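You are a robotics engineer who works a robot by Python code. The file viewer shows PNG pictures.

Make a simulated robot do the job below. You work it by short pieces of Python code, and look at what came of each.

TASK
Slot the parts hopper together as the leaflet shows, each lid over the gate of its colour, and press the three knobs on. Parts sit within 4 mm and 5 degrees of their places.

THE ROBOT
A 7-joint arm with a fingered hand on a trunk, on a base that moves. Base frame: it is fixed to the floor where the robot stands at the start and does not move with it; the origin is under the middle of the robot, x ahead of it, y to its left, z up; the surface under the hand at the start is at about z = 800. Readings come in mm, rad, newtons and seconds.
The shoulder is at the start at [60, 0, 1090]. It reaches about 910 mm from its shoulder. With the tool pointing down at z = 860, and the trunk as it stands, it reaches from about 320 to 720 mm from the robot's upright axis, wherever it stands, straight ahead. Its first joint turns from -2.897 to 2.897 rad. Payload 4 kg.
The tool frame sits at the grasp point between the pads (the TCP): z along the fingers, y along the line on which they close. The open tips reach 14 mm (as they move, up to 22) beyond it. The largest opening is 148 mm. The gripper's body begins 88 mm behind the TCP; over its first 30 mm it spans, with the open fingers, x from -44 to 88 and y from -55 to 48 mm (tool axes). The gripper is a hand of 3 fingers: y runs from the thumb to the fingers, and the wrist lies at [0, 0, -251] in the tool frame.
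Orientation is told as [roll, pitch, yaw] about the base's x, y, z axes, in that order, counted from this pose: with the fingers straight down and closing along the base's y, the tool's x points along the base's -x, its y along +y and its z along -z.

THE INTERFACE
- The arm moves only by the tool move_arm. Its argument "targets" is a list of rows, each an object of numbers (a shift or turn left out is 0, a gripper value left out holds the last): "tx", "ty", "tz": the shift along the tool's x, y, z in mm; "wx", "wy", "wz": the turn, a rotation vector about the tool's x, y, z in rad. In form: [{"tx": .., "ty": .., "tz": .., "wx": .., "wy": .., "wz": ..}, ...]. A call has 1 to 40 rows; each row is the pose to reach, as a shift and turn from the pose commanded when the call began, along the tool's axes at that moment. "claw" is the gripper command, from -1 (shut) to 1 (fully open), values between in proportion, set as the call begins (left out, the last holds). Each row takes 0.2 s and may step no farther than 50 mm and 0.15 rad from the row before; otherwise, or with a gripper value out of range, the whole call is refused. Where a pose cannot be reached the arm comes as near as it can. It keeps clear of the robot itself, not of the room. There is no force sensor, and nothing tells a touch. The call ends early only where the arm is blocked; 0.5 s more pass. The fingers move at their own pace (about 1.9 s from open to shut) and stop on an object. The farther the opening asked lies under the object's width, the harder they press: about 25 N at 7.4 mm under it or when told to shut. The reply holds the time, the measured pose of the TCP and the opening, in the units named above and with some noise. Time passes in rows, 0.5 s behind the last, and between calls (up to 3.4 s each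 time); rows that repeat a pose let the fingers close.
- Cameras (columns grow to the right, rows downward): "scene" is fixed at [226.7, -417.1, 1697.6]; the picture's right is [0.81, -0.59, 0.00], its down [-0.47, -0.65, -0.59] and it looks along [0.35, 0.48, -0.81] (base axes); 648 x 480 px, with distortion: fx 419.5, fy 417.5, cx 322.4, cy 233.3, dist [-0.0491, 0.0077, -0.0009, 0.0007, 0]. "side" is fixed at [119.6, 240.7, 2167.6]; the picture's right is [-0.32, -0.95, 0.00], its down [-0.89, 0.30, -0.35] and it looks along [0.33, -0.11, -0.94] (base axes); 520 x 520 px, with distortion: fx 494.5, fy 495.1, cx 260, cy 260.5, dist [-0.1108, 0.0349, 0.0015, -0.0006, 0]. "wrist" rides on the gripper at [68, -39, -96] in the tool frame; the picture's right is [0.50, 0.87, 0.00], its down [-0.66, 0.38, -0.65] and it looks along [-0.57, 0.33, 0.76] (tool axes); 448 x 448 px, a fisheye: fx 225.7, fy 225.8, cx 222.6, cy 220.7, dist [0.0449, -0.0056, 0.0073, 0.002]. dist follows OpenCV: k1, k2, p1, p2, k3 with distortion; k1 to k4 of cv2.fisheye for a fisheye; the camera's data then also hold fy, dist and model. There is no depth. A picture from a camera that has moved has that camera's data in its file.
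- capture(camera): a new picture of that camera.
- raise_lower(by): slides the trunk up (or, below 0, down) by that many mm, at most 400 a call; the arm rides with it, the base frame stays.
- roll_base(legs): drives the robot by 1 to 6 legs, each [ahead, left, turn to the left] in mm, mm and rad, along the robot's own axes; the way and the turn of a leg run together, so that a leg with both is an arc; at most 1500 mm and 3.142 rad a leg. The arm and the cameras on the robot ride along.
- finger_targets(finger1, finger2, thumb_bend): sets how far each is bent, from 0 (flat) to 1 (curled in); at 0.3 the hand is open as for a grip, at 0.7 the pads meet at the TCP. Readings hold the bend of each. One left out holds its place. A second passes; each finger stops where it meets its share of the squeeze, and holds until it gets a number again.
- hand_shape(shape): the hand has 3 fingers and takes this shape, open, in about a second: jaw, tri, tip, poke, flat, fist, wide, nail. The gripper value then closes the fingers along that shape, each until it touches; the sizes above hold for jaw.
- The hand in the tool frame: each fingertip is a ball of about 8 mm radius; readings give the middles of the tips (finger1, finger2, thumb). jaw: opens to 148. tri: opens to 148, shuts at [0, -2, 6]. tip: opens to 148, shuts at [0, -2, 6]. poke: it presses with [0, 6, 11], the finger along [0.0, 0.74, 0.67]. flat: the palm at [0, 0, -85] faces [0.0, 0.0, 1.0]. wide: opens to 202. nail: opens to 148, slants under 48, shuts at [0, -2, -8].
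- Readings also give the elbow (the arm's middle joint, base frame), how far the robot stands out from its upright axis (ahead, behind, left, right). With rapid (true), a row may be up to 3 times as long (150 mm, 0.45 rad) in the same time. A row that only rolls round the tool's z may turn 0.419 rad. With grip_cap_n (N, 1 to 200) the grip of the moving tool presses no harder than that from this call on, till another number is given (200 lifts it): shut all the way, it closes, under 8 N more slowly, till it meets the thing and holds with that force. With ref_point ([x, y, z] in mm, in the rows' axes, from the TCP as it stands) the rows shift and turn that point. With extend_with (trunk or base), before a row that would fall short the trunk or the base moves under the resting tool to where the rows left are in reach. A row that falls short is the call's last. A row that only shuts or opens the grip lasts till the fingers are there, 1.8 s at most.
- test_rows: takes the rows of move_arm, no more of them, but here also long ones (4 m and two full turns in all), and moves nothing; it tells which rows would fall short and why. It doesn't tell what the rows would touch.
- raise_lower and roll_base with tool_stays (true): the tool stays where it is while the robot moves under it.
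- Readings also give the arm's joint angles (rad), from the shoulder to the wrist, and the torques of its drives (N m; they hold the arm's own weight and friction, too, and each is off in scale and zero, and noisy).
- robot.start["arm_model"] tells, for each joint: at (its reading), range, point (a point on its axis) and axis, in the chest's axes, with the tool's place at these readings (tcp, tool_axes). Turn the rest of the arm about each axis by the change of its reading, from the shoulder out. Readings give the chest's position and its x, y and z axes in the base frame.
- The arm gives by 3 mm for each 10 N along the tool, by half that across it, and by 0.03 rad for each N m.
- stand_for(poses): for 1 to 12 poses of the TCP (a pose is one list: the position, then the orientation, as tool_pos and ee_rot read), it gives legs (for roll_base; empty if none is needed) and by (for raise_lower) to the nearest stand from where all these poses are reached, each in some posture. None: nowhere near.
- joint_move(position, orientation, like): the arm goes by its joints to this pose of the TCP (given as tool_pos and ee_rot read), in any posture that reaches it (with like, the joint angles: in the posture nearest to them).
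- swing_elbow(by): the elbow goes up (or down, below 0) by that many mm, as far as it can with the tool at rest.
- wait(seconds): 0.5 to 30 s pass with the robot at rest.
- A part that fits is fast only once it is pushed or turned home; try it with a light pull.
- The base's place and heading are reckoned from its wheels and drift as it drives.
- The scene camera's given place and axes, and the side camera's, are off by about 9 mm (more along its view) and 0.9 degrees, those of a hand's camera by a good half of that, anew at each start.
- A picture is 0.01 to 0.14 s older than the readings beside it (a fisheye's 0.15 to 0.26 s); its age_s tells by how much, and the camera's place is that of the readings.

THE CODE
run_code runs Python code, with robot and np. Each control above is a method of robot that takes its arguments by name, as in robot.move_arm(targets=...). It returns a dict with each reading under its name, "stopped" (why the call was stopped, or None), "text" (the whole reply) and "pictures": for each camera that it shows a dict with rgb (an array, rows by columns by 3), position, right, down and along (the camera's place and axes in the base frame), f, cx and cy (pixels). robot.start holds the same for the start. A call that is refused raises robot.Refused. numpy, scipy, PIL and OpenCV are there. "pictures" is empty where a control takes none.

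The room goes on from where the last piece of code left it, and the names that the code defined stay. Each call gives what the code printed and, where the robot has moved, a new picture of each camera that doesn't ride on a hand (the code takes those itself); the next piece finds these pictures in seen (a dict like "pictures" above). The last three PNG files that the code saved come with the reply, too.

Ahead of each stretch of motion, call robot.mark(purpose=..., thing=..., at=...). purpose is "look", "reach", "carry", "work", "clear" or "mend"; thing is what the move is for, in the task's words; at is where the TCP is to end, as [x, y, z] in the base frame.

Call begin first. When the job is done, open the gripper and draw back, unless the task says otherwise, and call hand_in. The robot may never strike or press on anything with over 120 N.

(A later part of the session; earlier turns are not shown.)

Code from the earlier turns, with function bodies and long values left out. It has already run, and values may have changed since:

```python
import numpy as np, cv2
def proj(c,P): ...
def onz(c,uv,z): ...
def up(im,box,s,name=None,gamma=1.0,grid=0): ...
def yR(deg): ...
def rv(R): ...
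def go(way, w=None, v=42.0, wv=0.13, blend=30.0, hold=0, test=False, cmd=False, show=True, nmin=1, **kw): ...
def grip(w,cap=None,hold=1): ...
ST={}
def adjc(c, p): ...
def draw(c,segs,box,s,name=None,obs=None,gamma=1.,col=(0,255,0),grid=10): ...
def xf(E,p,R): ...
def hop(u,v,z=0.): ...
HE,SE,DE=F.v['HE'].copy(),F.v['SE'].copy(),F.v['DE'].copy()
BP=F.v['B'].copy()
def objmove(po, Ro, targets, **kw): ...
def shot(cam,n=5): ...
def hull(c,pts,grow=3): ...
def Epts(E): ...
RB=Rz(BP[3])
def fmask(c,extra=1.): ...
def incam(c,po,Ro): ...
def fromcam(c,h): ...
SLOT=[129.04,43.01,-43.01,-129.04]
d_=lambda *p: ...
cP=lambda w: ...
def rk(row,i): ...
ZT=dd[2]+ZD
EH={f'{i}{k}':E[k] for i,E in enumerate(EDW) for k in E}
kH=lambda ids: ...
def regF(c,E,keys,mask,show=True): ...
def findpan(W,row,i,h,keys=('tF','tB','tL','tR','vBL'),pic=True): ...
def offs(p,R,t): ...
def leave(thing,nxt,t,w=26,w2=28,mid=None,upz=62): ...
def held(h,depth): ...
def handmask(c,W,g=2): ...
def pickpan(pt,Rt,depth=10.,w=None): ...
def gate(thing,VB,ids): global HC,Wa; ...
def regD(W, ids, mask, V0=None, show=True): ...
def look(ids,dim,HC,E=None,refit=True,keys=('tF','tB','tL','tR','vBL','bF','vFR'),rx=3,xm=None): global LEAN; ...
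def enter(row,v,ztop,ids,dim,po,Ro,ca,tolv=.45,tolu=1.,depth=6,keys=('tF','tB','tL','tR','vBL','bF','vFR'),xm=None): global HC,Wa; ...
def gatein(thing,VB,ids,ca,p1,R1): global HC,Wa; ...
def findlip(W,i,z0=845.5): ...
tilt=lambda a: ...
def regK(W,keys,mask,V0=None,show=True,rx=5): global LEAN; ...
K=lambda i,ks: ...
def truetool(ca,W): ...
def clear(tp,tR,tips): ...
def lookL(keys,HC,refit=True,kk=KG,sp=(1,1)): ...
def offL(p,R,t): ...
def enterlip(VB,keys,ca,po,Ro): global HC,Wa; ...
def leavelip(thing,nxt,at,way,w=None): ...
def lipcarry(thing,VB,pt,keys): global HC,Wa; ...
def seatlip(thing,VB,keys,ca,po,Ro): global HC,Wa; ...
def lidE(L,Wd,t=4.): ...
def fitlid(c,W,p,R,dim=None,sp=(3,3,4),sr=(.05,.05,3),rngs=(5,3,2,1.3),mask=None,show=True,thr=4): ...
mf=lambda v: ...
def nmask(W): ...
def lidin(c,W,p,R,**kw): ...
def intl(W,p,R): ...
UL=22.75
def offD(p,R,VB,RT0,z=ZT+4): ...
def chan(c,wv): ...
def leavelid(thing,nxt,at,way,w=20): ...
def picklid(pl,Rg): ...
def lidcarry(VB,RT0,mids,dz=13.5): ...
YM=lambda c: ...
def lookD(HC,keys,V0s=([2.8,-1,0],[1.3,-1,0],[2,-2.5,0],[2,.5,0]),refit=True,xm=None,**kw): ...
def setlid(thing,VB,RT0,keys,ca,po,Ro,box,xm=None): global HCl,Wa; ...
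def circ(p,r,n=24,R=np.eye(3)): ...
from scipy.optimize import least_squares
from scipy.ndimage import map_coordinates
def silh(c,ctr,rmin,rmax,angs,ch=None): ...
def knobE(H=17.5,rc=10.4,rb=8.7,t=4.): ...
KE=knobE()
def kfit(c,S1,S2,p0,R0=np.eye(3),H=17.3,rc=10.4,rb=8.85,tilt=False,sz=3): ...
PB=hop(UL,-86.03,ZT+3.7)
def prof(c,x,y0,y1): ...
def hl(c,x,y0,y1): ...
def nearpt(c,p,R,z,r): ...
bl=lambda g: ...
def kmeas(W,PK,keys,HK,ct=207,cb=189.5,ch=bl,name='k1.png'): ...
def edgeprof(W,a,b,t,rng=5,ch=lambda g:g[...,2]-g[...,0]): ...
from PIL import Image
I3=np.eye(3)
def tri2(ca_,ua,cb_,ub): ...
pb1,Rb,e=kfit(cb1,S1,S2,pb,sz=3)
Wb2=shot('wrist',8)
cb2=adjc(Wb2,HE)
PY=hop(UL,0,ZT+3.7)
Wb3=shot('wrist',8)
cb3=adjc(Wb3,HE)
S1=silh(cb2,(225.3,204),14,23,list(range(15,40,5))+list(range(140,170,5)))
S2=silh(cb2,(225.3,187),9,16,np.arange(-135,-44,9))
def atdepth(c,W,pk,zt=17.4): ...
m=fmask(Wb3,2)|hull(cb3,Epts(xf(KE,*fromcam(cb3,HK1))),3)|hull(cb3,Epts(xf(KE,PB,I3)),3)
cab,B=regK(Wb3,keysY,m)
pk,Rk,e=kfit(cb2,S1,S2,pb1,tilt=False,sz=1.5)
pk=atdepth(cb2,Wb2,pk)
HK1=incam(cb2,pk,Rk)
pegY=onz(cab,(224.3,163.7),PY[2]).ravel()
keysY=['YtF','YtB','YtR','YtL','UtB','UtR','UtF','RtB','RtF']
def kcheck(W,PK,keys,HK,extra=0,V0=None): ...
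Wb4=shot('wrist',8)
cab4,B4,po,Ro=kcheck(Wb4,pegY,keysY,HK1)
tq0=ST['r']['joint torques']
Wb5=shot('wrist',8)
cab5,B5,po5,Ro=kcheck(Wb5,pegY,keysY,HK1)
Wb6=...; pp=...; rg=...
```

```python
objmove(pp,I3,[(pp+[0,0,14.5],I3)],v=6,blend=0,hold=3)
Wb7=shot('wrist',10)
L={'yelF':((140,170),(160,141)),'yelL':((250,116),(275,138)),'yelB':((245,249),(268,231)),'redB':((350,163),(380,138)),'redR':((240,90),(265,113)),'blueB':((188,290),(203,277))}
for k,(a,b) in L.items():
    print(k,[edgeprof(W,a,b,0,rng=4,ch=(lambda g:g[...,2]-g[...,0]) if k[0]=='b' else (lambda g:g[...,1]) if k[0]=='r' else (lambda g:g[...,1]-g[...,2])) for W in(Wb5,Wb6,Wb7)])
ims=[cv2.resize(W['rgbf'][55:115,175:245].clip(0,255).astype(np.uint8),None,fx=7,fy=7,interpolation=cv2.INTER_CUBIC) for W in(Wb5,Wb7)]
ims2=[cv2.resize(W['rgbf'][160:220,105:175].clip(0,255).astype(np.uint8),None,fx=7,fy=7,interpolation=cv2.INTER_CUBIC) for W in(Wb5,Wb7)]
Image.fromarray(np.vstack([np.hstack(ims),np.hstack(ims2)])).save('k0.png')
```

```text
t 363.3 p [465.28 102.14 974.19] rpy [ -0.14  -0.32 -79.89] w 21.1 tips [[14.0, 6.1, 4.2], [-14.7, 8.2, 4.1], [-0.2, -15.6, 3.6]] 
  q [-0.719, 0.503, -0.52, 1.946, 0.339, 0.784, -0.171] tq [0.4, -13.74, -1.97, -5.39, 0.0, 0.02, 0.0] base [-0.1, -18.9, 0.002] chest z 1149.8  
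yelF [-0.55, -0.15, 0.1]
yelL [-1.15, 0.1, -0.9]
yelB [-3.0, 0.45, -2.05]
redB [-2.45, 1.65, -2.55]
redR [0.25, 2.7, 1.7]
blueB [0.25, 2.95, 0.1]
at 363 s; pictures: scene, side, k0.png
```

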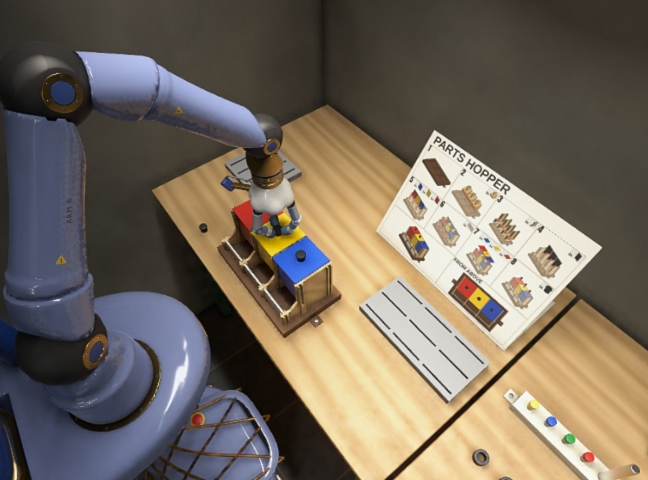

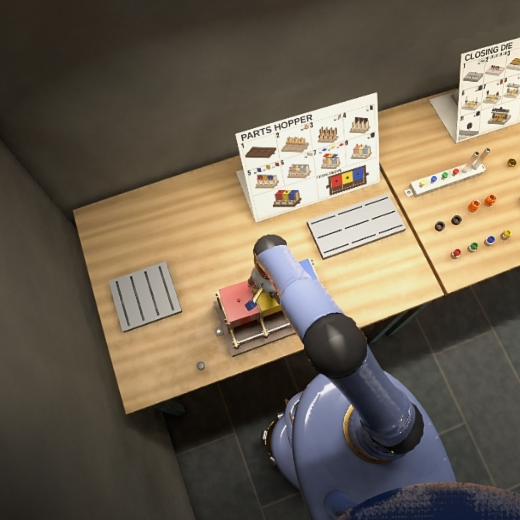

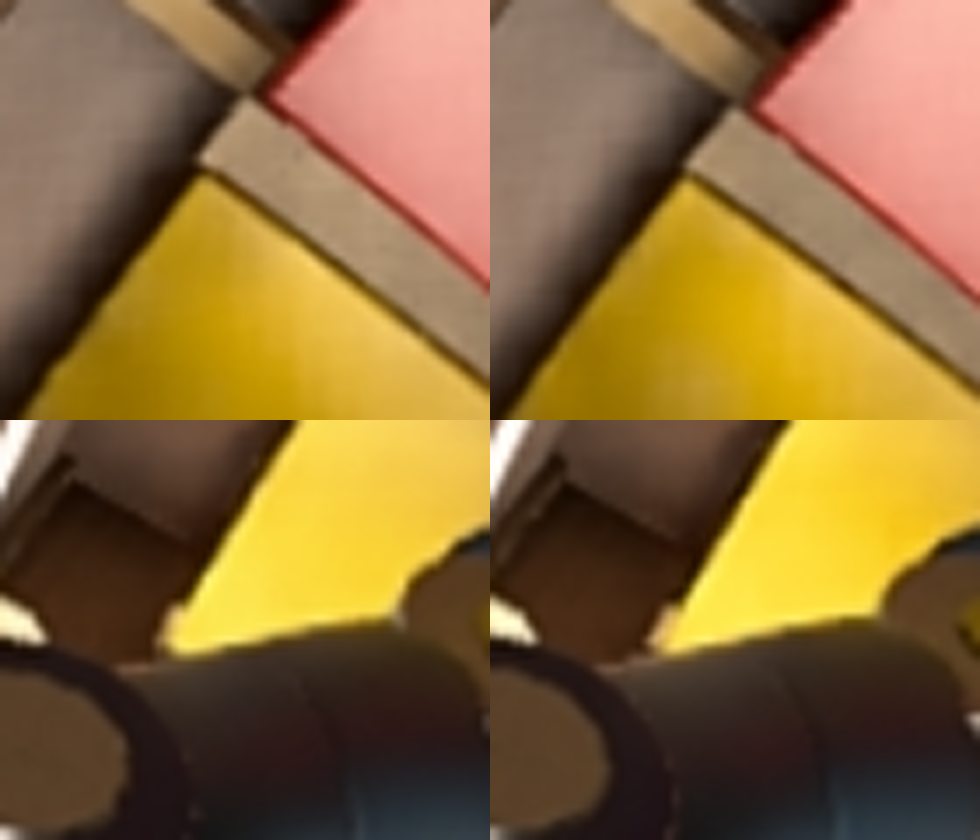

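```python
for W in(Wb5,Wb6,Wb7):
    c=adjc(W,HE); S2=silh(c,(224.8,187),9,16,np.arange(-108,-71,9),rg); print('near',S2[:,1].round(2),'hl',round(hl(c,224.8,188,198),2),W['tp'])
for k in EH:
    if k[0]=='1' or k[:2]=='Rt': print(k,[(RB.T@(np.array(a)-np.array(BP[:3]))).round(1) for a in EH[k]])
print(SLOT)
up(Wb4['rgbf'].clip(0,255).astype(np.uint8),(190,50,340,190),6,'k0.png',0.8,10)
```

```text
near [174.54 174.46 174.3  174.36 174.54] hl 192.1 [464.7  101.86 972.63]
near [176.82 176.73 176.7  176.73 177.01] hl 195.35 [465.06 103.48 968.98]
near [174.54 174.46 174.4  174.46 174.54] hl 192.15 [465.28 102.14 974.19]
1botR [array([-69.9,  40.1, -19.5]), array([ 69.9,  40.1, -19.5])]
1backR [array([ 69.9,  40.1, -19.5]), array([ 69.9,  40.1, 122.1])]
1topR [array([ 69.9,  40.1, 122.1]), array([-24.7,  40.1, 122.1])]
1tfrontR [array([-24.7,  40.1, 122.1]), array([-24.7,  40.1,  53.6])]
1slopeR [array([-24.7,  40.1,  53.6]), array([-44.6,  40.1,  37.5])]
1lowR [array([-44.6,  40.1,  37.5]), array([-69.9,  40.1,  37.5])]
1frontR [array([-69.9,  40.1,  37.5]), array([-69.9,  40.1, -19.5])]
1r00R [array([-66.4,  35.1,   0.5]), array([-66.4,  35.1,  37.5])]
1rr00R [array([-66.4,  40.1,   0.5]), array([-66.4,  40.1,  37.5])]
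1rt00R [array([-66.4,  40.1,  37.5]), array([-66.4,  35.1,  37.5])]
1r01R [array([-64.3,  35.1,   0.5]), array([-64.3,  35.1,  37.5])]
1rr01R [array([-64.3,  40.1,   0.5]), array([-64.3,  40.1,  37.5])]
1rt01R [array([-64.3,  40.1,  37.5]), array([-64.3,  35.1,  37.5])]
1re0R [array([-66.4,  35.1,  37.5]), array([-64.3,  35.1,  37.5])]
1r10R [array([-55.5,  35.1,   0.5]), array([-55.5,  35.1,  37.5])]
1rr10R [array([-55.5,  40.1,   0.5]), array([-55.5,  40.1,  37.5])]
1rt10R [array([-55.5,  40.1,  37.5]), array([-55.5,  35.1,  37.5])]
1r11R [array([-53.5,  35.1,   0.5]), array([-53.5,  35.1,  37.5])]
1rr11R [array([-53.5,  40.1,   0.5]), array([-53.5,  40.1,  37.5])]
1rt11R [array([-53.5,  40.1,  37.5]), array([-53.5,  35.1,  37.5])]
1re1R [array([-55.5,  35.1,  37.5]), array([-53.5,  35.1,  37.5])]
1r20R [array([-21.2,  35.1,   0.5]), array([-21.2,  35.1, 122.1])]
1rr20R [array([-21.2,  40.1,   0.5]), array([-21.2,  40.1, 122.1])]
1rt20R [array([-21.2,  40.1, 122.1]), array([-21.2,  35.1, 122.1])]
1r21R [array([-19. ,  35.1,   0.5]), array([-19. ,  35.1, 122.1])]
1rr21R [array([-19. ,  40.1,   0.5]), array([-19. ,  40.1, 122.1])]
1rt21R [array([-19. ,  40.1, 122.1]), array([-19. ,  35.1, 122.1])]
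1re2R [array([-21.2,  35.1, 122.1]), array([-19. ,  35.1, 122.1])]
1r30R [array([-10.5,  35.1,   0.5]), array([-10.5,  35.1, 122.1])]
1rr30R [array([-10.5,  40.1,   0.5]), array([-10.5,  40.1, 122.1])]
1rt30R [array([-10.5,  40.1, 122.1]), array([-10.5,  35.1, 122.1])]
1r31R [array([-8.3, 35.1,  0.5]), array([ -8.3,  35.1, 122.1])]
1rr31R [array([-8.3, 40.1,  0.5]), array([ -8.3,  40.1, 122.1])]
1rt31R [array([ -8.3,  40.1, 122.1]), array([ -8.3,  35.1, 122.1])]
1re3R [array([-10.5,  35.1, 122.1]), array([ -8.3,  35.1, 122.1])]
1r40R [array([54.1, 35.1,  0.5]), array([ 54.1,  35.1, 122.1])]
1rr40R [array([54.1, 40.1,  0.5]), array([ 54.1,  40.1, 122.1])]
1rt40R [array([ 54.1,  40.1, 122.1]), array([ 54.1,  35.1, 122.1])]
1r41R [array([56.3, 35.1,  0.5]), array([ 56.3,  35.1, 122.1])]
1rr41R [array([56.3, 40.1,  0.5]), array([ 56.3,  40.1, 122.1])]
1rt41R [array([ 56.3,  40.1, 122.1]), array([ 56.3,  35.1, 122.1])]
1re4R [array([ 54.1,  35.1, 122.1]), array([ 56.3,  35.1, 122.1])]
1r50R [array([64.7, 35.1,  0.5]), array([ 64.7,  35.1, 122.1])]
1rr50R [array([64.7, 40.1,  0.5]), array([ 64.7,  40.1, 122.1])]
1rt50R [array([ 64.7,  40.1, 122.1]), array([ 64.7,  35.1, 122.1])]
1r51R [array([66.9, 35.1,  0.5]), array([ 66.9,  35.1, 122.1])]
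1rr51R [array([66.9, 40.1,  0.5]), array([ 66.9,  40.1, 122.1])]
1rt51R [array([ 66.9,  40.1, 122.1]), array([ 66.9,  35.1, 122.1])]
1re5R [array([ 64.7,  35.1, 122.1]), array([ 66.9,  35.1, 122.1])]
1botL [array([-69.9,  45.9, -19.5]), array([ 69.9,  45.9, -19.5])]
1backL [array([ 69.9,  45.9, -19.5]), array([ 69.9,  45.9, 122.1])]
1topL [array([ 69.9,  45.9, 122.1]), array([-24.7,  45.9, 122.1])]
1tfrontL [array([-24.7,  45.9, 122.1]), array([-24.7,  45.9,  53.6])]
1slopeL [array([-24.7,  45.9,  53.6]), array([-44.6,  45.9,  37.5])]
1lowL [array([-44.6,  45.9,  37.5]), array([-69.9,  45.9,  37.5])]
1frontL [array([-69.9,  45.9,  37.5]), array([-69.9,  45.9, -19.5])]
1r00L [array([-66.4,  50.9,   0.5]), array([-66.4,  50.9,  37.5])]
1rr00L [array([-66.4,  45.9,   0.5]), array([-66.4,  45.9,  37.5])]
1rt00L [array([-66.4,  45.9,  37.5]), array([-66.4,  50.9,  37.5])]
1r01L [array([-64.3,  50.9,   0.5]), array([-64.3,  50.9,  37.5])]
1rr01L [array([-64.3,  45.9,   0.5]), array([-64.3,  45.9,  37.5])]
1rt01L [array([-64.3,  45.9,  37.5]), array([-64.3,  50.9,  37.5])]
1re0L [array([-66.4,  50.9,  37.5]), array([-64.3,  50.9,  37.5])]
1r10L [array([-55.5,  50.9,   0.5]), array([-55.5,  50.9,  37.5])]
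1rr10L [array([-55.5,  45.9,   0.5]), array([-55.5,  45.9,  37.5])]
1rt10L [array([-55.5,  45.9,  37.5]), array([-55.5,  50.9,  37.5])]
1r11L [array([-53.5,  50.9,   0.5]), array([-53.5,  50.9,  37.5])]
1rr11L [array([-53.5,  45.9,   0.5]), array([-53.5,  45.9,  37.5])]
1rt11L [array([-53.5,  45.9,  37.5]), array([-53.5,  50.9,  37.5])]
1re1L [array([-55.5,  50.9,  37.5]), array([-53.5,  50.9,  37.5])]
1r20L [array([-21.2,  50.9,   0.5]), array([-21.2,  50.9, 122.1])]
1rr20L [array([-21.2,  45.9,   0.5]), array([-21.2,  45.9, 122.1])]
1rt20L [array([-21.2,  45.9, 122.1]), array([-21.2,  50.9, 122.1])]
1r21L [array([-19. ,  50.9,   0.5]), array([-19. ,  50.9, 122.1])]
1rr21L [array([-19. ,  45.9,   0.5]), array([-19. ,  45.9, 122.1])]
1rt21L [array([-19. ,  45.9, 122.1]), array([-19. ,  50.9, 122.1])]
1re2L [array([-21.2,  50.9, 122.1]), array([-19. ,  50.9, 122.1])]
1r30L [array([-10.5,  50.9,   0.5]), array([-10.5,  50.9, 122.1])]
1rr30L [array([-10.5,  45.9,   0.5]), array([-10.5,  45.9, 122.1])]
1rt30L [array([-10.5,  45.9, 122.1]), array([-10.5,  50.9, 122.1])]
1r31L [array([-8.3, 50.9,  0.5]), array([ -8.3,  50.9, 122.1])]
1rr31L [array([-8.3, 45.9,  0.5]), array([ -8.3,  45.9, 122.1])]
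1rt31L [array([ -8.3,  45.9, 122.1]), array([ -8.3,  50.9, 122.1])]
1re3L [array([-10.5,  50.9, 122.1]), array([ -8.3,  50.9, 122.1])]
1r40L [array([54.1, 50.9,  0.5]), array([ 54.1,  50.9, 122.1])]
1rr40L [array([54.1, 45.9,  0.5]), array([ 54.1,  45.9, 122.1])]
1rt40L [array([ 54.1,  45.9, 122.1]), array([ 54.1,  50.9, 122.1])]
1r41L [array([56.3, 50.9,  0.5]), array([ 56.3,  50.9, 122.1])]
1rr41L [array([56.3, 45.9,  0.5]), array([ 56.3,  45.9, 122.1])]
1rt41L [array([ 56.3,  45.9, 122.1]), array([ 56.3,  50.9, 122.1])]
1re4L [array([ 54.1,  50.9, 122.1]), array([ 56.3,  50.9, 122.1])]
1r50L [array([64.7, 50.9,  0.5]), array([ 64.7,  50.9, 122.1])]
1rr50L [array([64.7, 45.9,  0.5]), array([ 64.7,  45.9, 122.1])]
1rt50L [array([ 64.7,  45.9, 122.1]), array([ 64.7,  50.9, 122.1])]
1r51L [array([66.9, 50.9,  0.5]), array([ 66.9,  50.9, 122.1])]
1rr51L [array([66.9, 45.9,  0.5]), array([ 66.9,  45.9, 122.1])]
1rt51L [array([ 66.9,  45.9, 122.1]), array([ 66.9,  50.9, 122.1])]
1re5L [array([ 64.7,  50.9, 122.1]), array([ 66.9,  50.9, 122.1])]
1eLow [array([-69.9,  40.1,  37.5]), array([-69.9,  45.9,  37.5])]
1eTopF [array([-24.7,  40.1, 122.1]), array([-24.7,  45.9, 122.1])]
1eTopB [array([ 69.9,  40.1, 122.1]), array([ 69.9,  45.9, 122.1])]
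1eBot [array([-69.9,  40.1, -19.5]), array([-69.9,  45.9, -19.5])]
RtF [array([-22.6,  44.9, 125.8]), array([-22.6, 127.5, 125.8])]
RtL [array([-22.6, 127.5, 125.8]), array([ 69.1, 127.5, 125.8])]
RtB [array([ 69.1, 127.5, 125.8]), array([ 69.1,  44.9, 125.8])]
RtR [array([ 69.1,  44.9, 125.8]), array([-22.6,  44.9, 125.8])]
[129.04, 43.01, -43.01, -129.04]
at 363 s; pictures: k0.png
```

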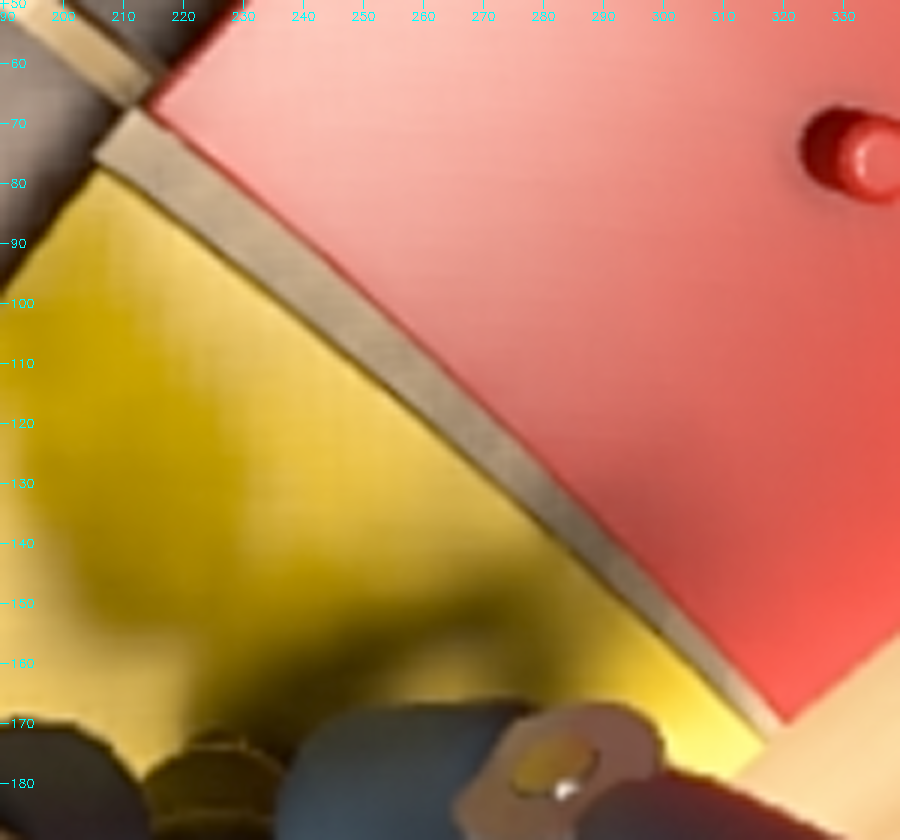

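```python
def dshift(Wa_,Wb_,ca_,edges,mask):
    # shift of a set of 3D edges relative to the camera between two pictures
    A=[];b=[]
    ga=Wa_['rgbf'].astype(float); gb=Wb_['rgbf'].astype(float); s=np.arange(-3,3.01,.25)
    for a,e in edges:
        a=np.array(a);e=np.array(e)
        for t in np.linspace(.05,.95,25):
            P=a+t*(e-a); q=proj(ca_,P)[0]; q2=proj(ca_,P+(e-a)*.01)[0]; d=(q2-q)/np.linalg.norm(q2-q); n=np.array([-d[1],d[0]])
            if not(8<q[0]<440 and 8<q[1]<380) or np.hypot(*(q-222))>235 or mask[int(q[1]),int(q[0])]: continue
            def pr(g,o): X=q+(s[:,None]+o)*n; return np.diff(np.array([map_coordinates(g[...,k],[X[:,1],X[:,0]],order=1) for k in range(3)]),axis=1)
            f=pr(ga,0); os=np.arange(-3.5,3.5,.1); er=[np.sum((pr(gb,o)-f)**2) for o in os]; o=os[np.argmin(er)]
            if min(er)>.4*np.sum(f**2): continue
            A.append([(proj(ca_,P+v)[0]-q)@n for v in np.eye(3)]); b.append(o)
    A=np.array(A);b=np.array(b); f=least_squares(lambda x:(A@x-b)/.2,np.zeros(3),loss='soft_l1'); return f.x.round(2),len(b),np.std(A@f.x-b).round(2)
m=fmask(Wb5,5)|hull(cab5,Epts(xf(KE,*fromcam(cab5,HK1))),4)
for W in(Wb6,Wb7):
    print('others',dshift(Wb5,W,cab5,[EH[k] for k in('RtF','RtB','RtL','UtB','UtR','UtF')],m),'yellow',dshift(Wb5,W,cab5,[EH[k] for k in('YtF','YtB','YtL','YtR')],m))
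```

```text
others (array([ 0.09, -1.11,  3.25]), 49, np.float64(0.22)) yellow (array([ 0.11, -0.14,  3.65]), 57, np.float64(0.14))
others (array([ 0.26, -0.54, -0.4 ]), 60, np.float64(0.09)) yellow (array([-0.04,  0.12,  0.96]), 57, np.float64(0.48))
at 363 s; pictures: none, as the robot has not moved
```

```python
objmove(pp,I3,[(pp+[0,0,-4.5],I3)],v=3,blend=0,hold=1)
robot.mark(purpose='clear',thing='second knob',at=[466.,102.,1015.])
objmove(pp,I3,[(pp+[0,0,2.5],I3)],v=3,blend=0,hold=2,w=36.)
Wb8=shot('wrist',10); cab8,pp8,pl8=kmeas(Wb8,PY,keysY,HK1,205,187,rg)
print('others',dshift(Wb5,Wb8,cab5,[EH[k] for k in('RtF','RtB','RtL','UtB','UtR','UtF')],m|fmask(Wb8,5)),'yellow',dshift(Wb5,Wb8,cab5,[EH[k] for k in('YtF','YtB','YtL','YtR')],m|fmask(Wb8,5)))
way=[(np.r_[ST['p'][:2],1020.],yR(-80)),(np.array([400,270,1015.]),yR(-70)),(np.array([360,336,930.]),yR(-60)),(np.array([360,336,852.]),yR(-60))]
go(way+[(np.array([360,336,820.]),yR(-60))],blend=25,test=True)
```

```text
t 364.4 p [466.4  104.73 971.5 ] rpy [  0.01  -0.33 -79.82] w 21.0 tips [[13.0, 7.3, 3.5], [-14.7, 8.2, 4.1], [-0.2, -15.6, 3.6]] 
  q [-0.717, 0.508, -0.517, 1.946, 0.34, 0.777, -0.171] tq [0.43, -12.06, -1.9, -4.14, -0.02, 0.02, -0.04] base [-0.1, -18.9, 0.002] chest z 1149.8  
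t 365.5 p [465.75 101.99 972.08] rpy [ -0.13  -0.22 -79.9 ] w 36.4 tips [[21.1, 13.0, 5.5], [-22.0, 11.9, 4.2], [-0.7, -25.0, 5.3]] 
  q [-0.716, 0.504, -0.517, 1.95, 0.339, 0.778, -0.173] tq [0.21, -13.18, -2.23, -5.2, 0.04, 0.04, 0.03] base [-0.1, -18.9, 0.002] chest z 1149.8  
tool [467.46 102.58 971.41] lid [-0.31 -0.32 -0.05] knob-lid [-1.15  2.65  4.97] 0.77 concentric [0.66 0.59 0.84] near edge [174.36 174.1  173.86] hl 191.35
others (array([ 0.65, -0.09,  1.16]), 60, np.float64(0.13)) yellow (array([0.17, 0.27, 1.32]), 48, np.float64(0.41))
13 every row is in reach
fingertips at the last pose, as now bent (base frame): [[362.0, 359.0, 814.0], [384.0, 322.0, 814.0], [341.0, 322.0, 814.0]]
at 365 s; pictures: scene, side, k0.png, k1.png
```

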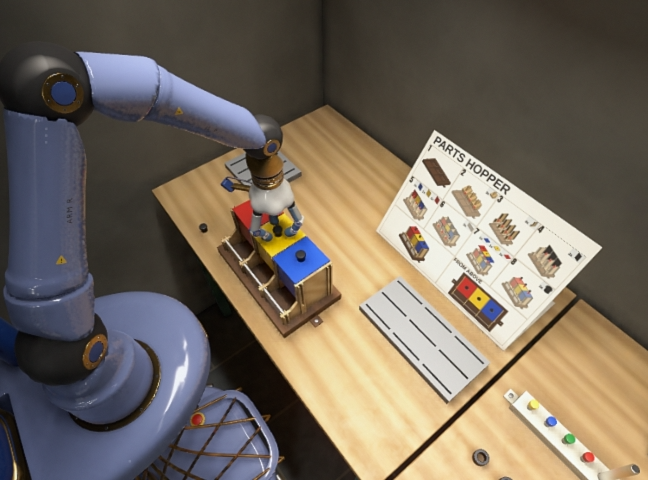

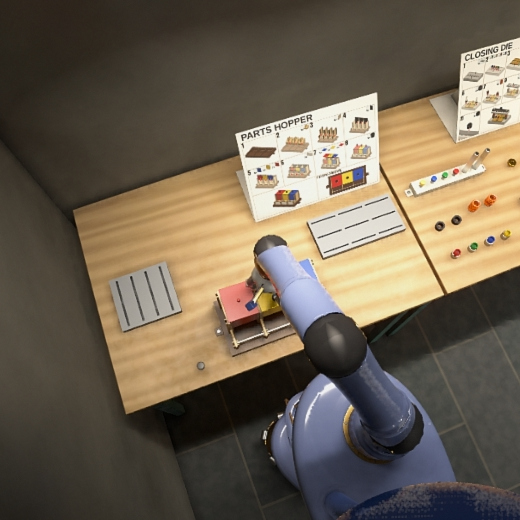

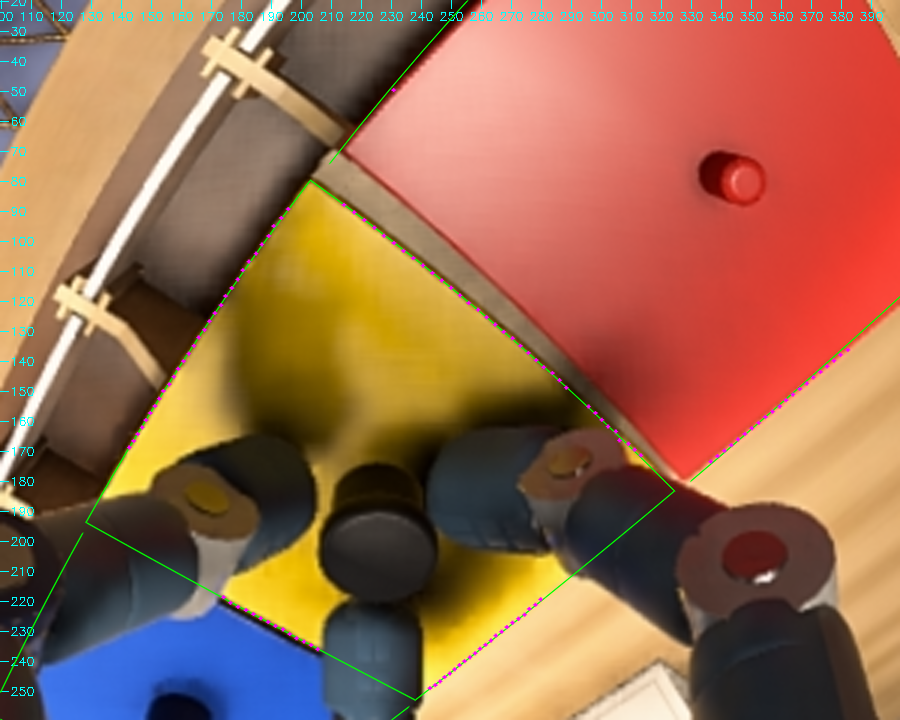

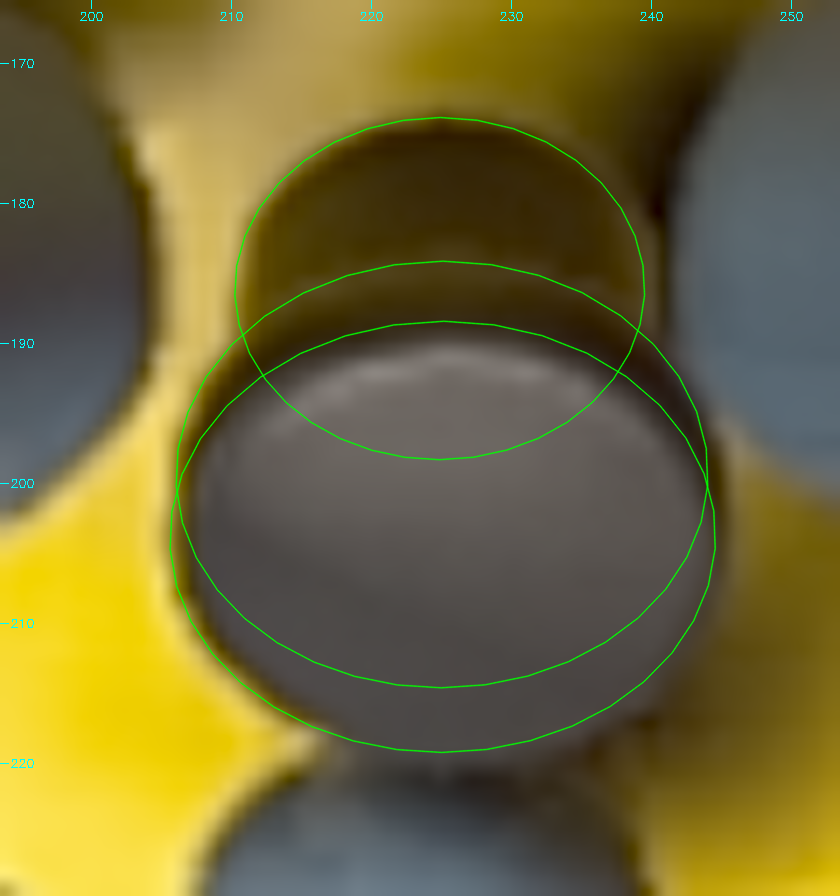

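```python
robot.mark(purpose='reach',thing='third knob',at=[360.,336.,821.])
way=[(np.r_[ST['p'][:2],1020.],yR(-80)),(np.array([400,275,1015.]),yR(-80)),(np.array([360,336,930.]),yR(-80)),(np.array([360,336,852.]),yR(-80))]
go(way,blend=25,hold=3)
Wc=shot('wrist',8); cc0=adjc(Wc,HE)
draw(cc0,list(xf(KE,np.array([361.5,337,805]),I3).values()),(164,120,284,240),8,'k0.png')
up(Wc['rgb'],(0,0,448,448),2,'k1.png',1.0,0)
```

```text
t 368.9 p [358.59 337.35 850.82] rpy [ -0.13  -0.26 -79.88] w 36.3 tips [[21.7, 13.0, 6.7], [-21.7, 13.4, 5.7], [0.5, -25.7, 6.5]] 
  q [-1.14, 0.833, -0.351, 1.791, 0.459, 0.604, 0.332] tq [0.57, -17.06, -2.06, -4.18, 0.02, 0.07, 0.0] base [-0.1, -18.9, 0.002] chest z 1148.5
at 369 s; pictures: scene, side, k0.png, k1.png
```

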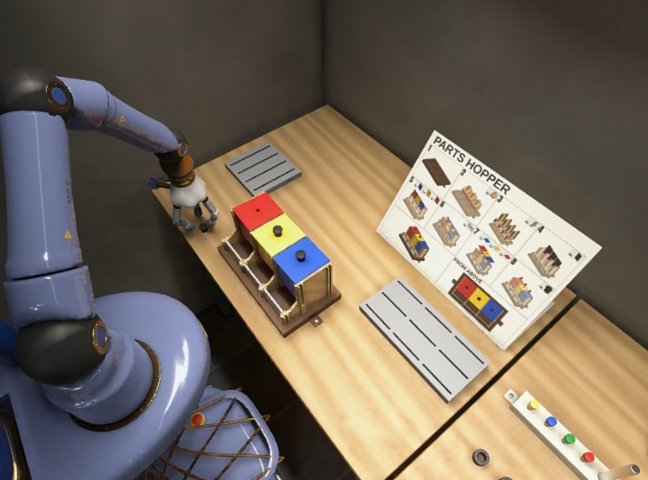

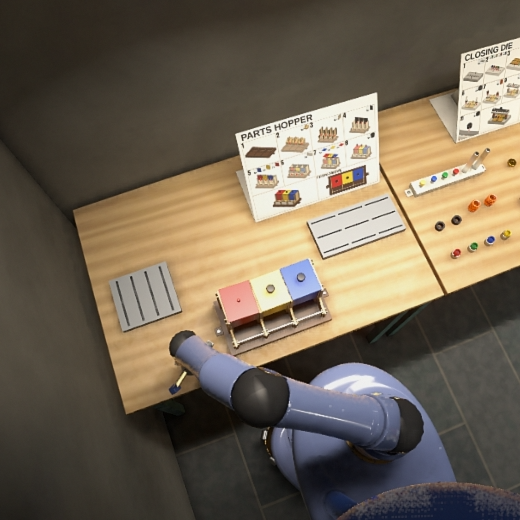

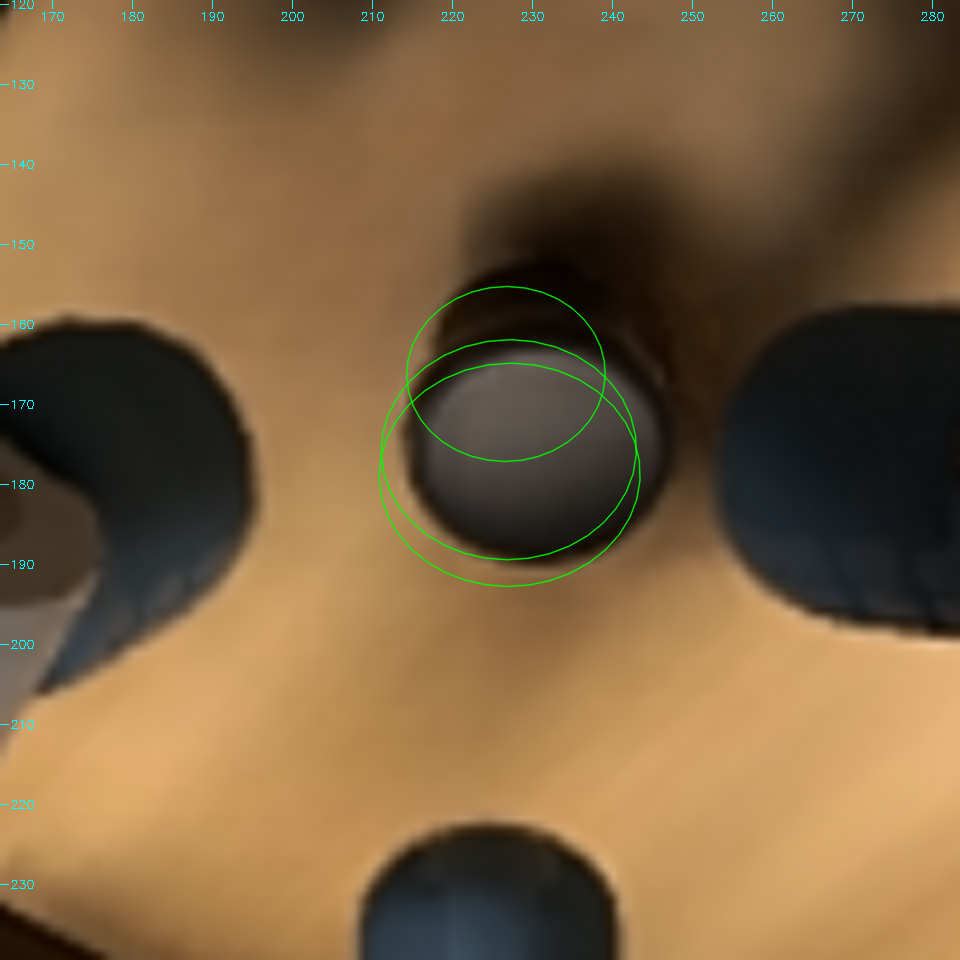

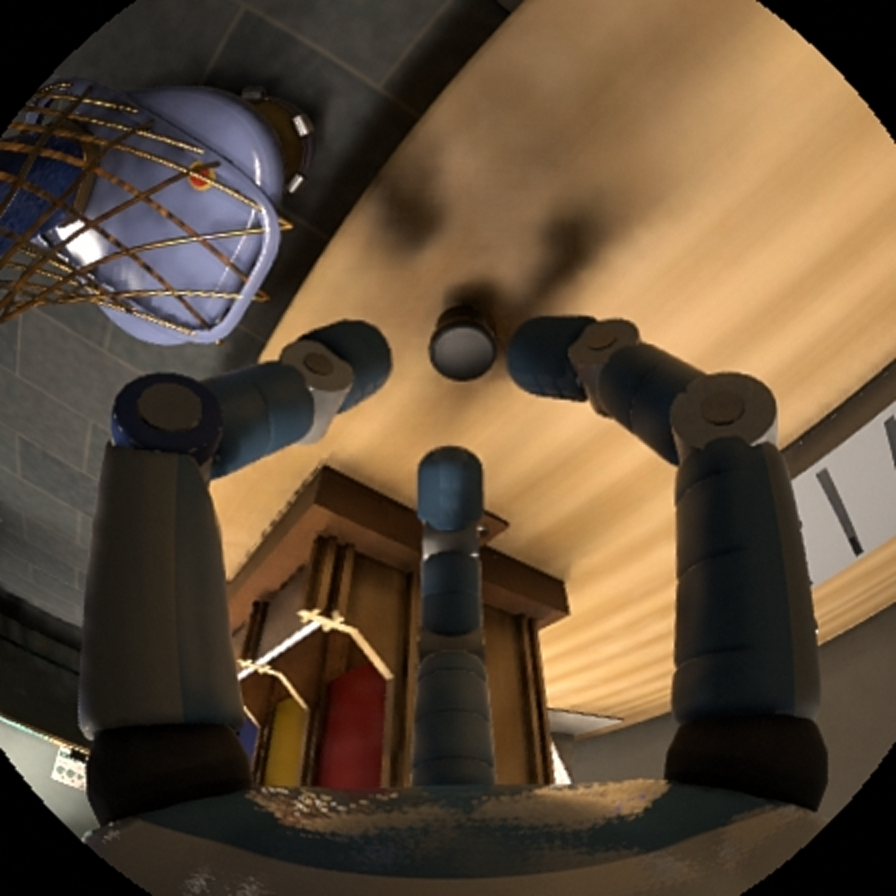

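```python
S1=silh(cc0,(231,175.5),11,20,np.arange(0,181,10)); S2=silh(cc0,(230.5,164),8,15,np.arange(-170,-89,10))
pc,Rc_,e=kfit(cc0,S1,S2,np.array([362,340,805.]),sz=1.5); print(pc,e,pc-Wc['tp'])
draw(cc0,list(xf(KE,pc,I3).values()),(194,135,264,205),12,'k1.png',gamma=.6)
assert e<.4 and abs(pc[2]-805)<3.5
go([(pc+[0.1,0.3,16.5],yR(-80))],v=20,hold=3)
Wc1=shot('wrist',8); cc1=adjc(Wc1,HE)
S1=silh(cc1,(224,203),12,23,list(range(5,60,5))+list(range(125,180,5))); S2=silh(cc1,(223.8,186),9,16,np.arange(-160,-89,10))
pc1,Rb,e=kfit(cc1,S1,S2,pc,sz=3); print(pc1,e,'in tool',Wc1['tR'].T@(pc1-Wc1['tp']))
draw(cc1,list(xf(KE,pc1,I3).values()),(164,150,284,270),8,'k0.png',gamma=.6)
```

```text
[361.62 340.46 805.97] 0.18410371375672255 [  3.03   3.11 -44.85]
t 370.0 p [363.55 341.13 822.85] rpy [  0.19  -0.01 -79.78] w 36.3 tips [[21.7, 13.0, 6.7], [-21.7, 13.4, 5.7], [0.5, -25.7, 6.5]] 
  q [-1.115, 0.899, -0.318, 1.765, 0.478, 0.552, 0.318] tq [0.36, -17.85, -2.27, -3.49, 0.05, -0.02, -0.04] base [-0.1, -18.9, 0.002] chest z 1148.5  
[362.53 340.52 805.88] 1.2680253264667587 in tool [-0.42 -1.17 16.97]
at 370 s; pictures: scene, side, k1.png, k0.png
```

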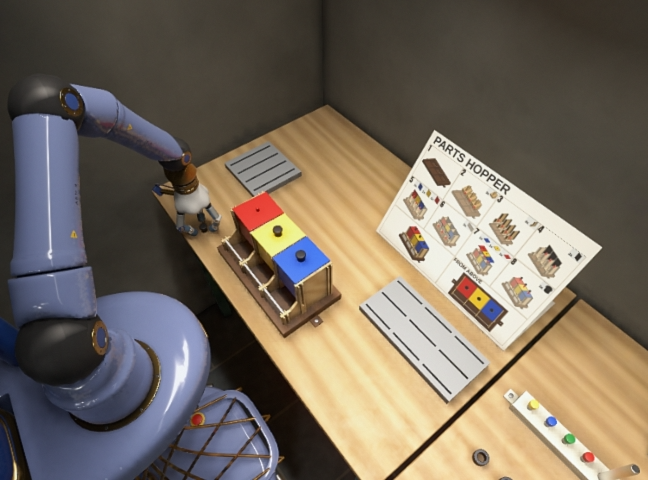

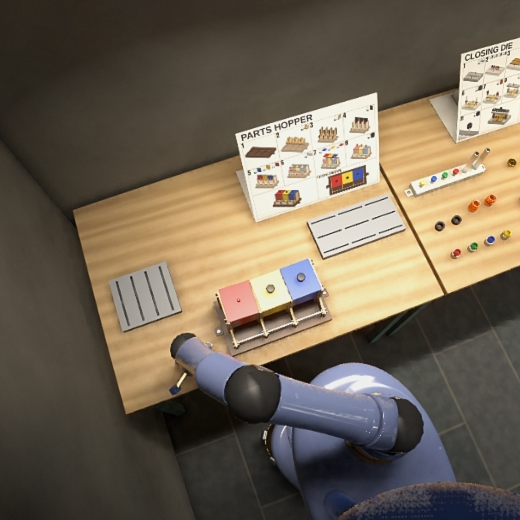

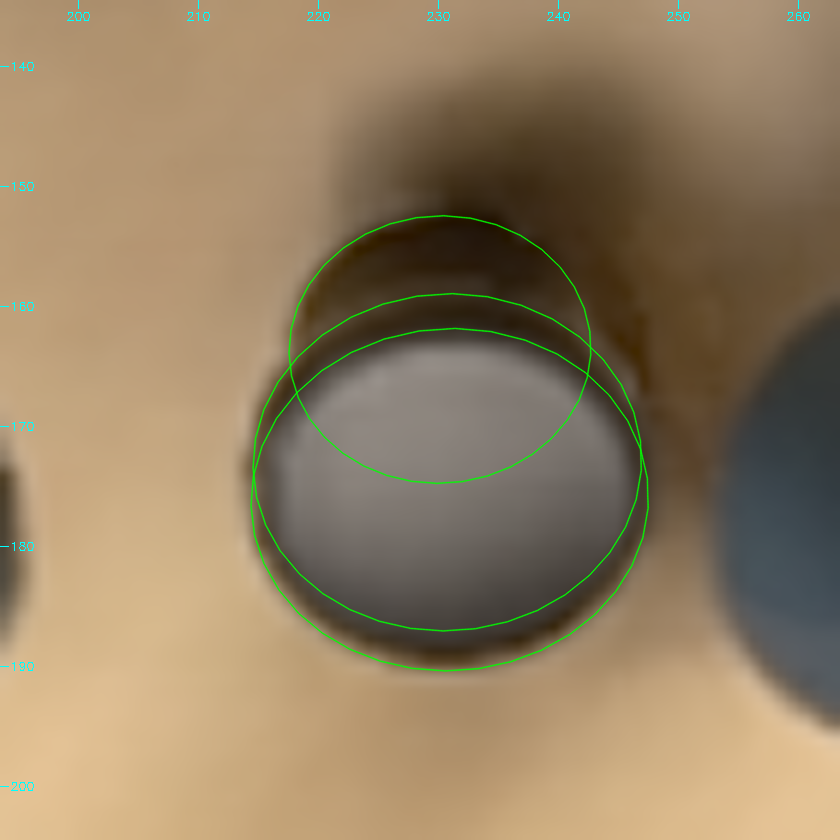

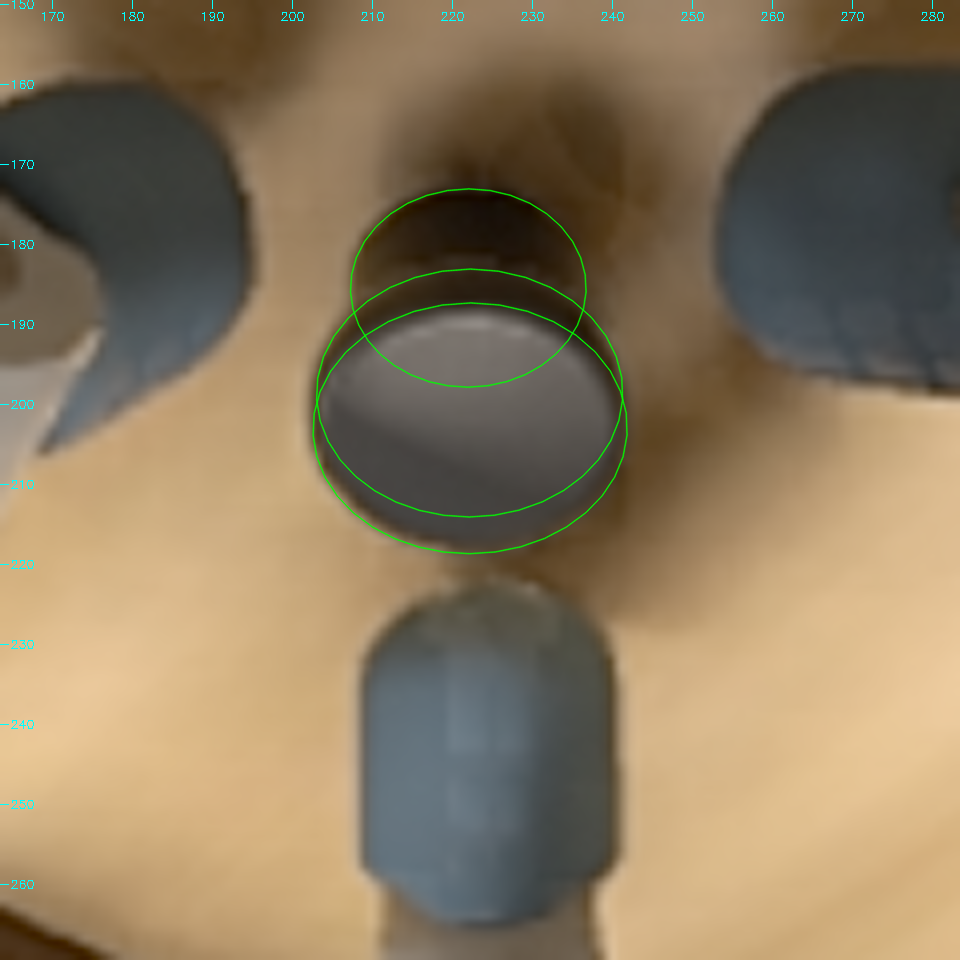

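```python
r=grip(8.,hold=2)
Wc2=shot('wrist',8); cc2=adjc(Wc2,HE)
S2=silh(cc2,(223.8,187),9,16,np.arange(-126,-53,9)); print('near edge',S2[3:6,1],'hl',hl(cc2,224.3,188,198))
up(Wc2['rgbf'].clip(0,255).astype(np.uint8),(194,166,254,226),12,'k2.png',0.6,5)
assert 18<ST['r']['grip_width']<24 and abs(S2[4,1]-174.5)<2.5
PR=hop(UL,86.03,ZT+3.7); corr=np.array([2.,0.3,0.])
robot.mark(purpose='carry',thing='third knob',at=[float(PR[0]),float(PR[1]),972.])
go([(np.array([363,340,930.]),yR(-80)),(np.array([400,285,1012.]),yR(-80)),(np.r_[PR[:2],1005]-corr,yR(-80))],hold=3)
Wc3=shot('wrist',8); cc3=adjc(Wc3,HE)
draw(cc3,list(xf(KE,*fromcam(cc3,HK1)).values())+[EH[k] for k in EH if k[:2] in('Ut','Yt','Rt')]+circ(PR+[0,0,9.5],4),(100,40,356,326),4,'k0.png')
up(Wc3['rgbf'].clip(0,255).astype(np.uint8),(194,150,254,226),12,'k1.png',0.6,5)
```

```text
t 371.2 p [363.48 341.04 822.86] rpy [  0.2   -0.02 -79.77] w 18.9 tips [[14.5, 7.0, 4.5], [-13.1, 7.5, 4.7], [0.4, -16.0, 4.5]] 
  q [-1.115, 0.899, -0.318, 1.765, 0.478, 0.552, 0.318] tq [0.29, -18.1, -2.12, -4.04, 0.0, 0.04, 0.03] base [-0.1, -18.9, 0.002] chest z 1148.5  
near edge [173.07 172.3  172.88] hl 195.25000000000165
t 373.9 p [ 462.09  186.52 1004.56] rpy [ -0.02   0.1  -80.29] w 19.9 tips [[12.7, 7.8, 4.9], [-13.1, 7.5, 4.7], [0.4, -16.0, 4.5]] 
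  q [-0.869, 0.508, -0.511, 1.808, 0.309, 0.904, 0.047] tq [-0.17, -14.38, -2.6, -5.67, -0.02, 0.07, 0.07] base [-0.1, -18.9, 0.002] chest z 1148.8
at 374 s; pictures: scene, side, k2.png, k0.png, k1.png
```

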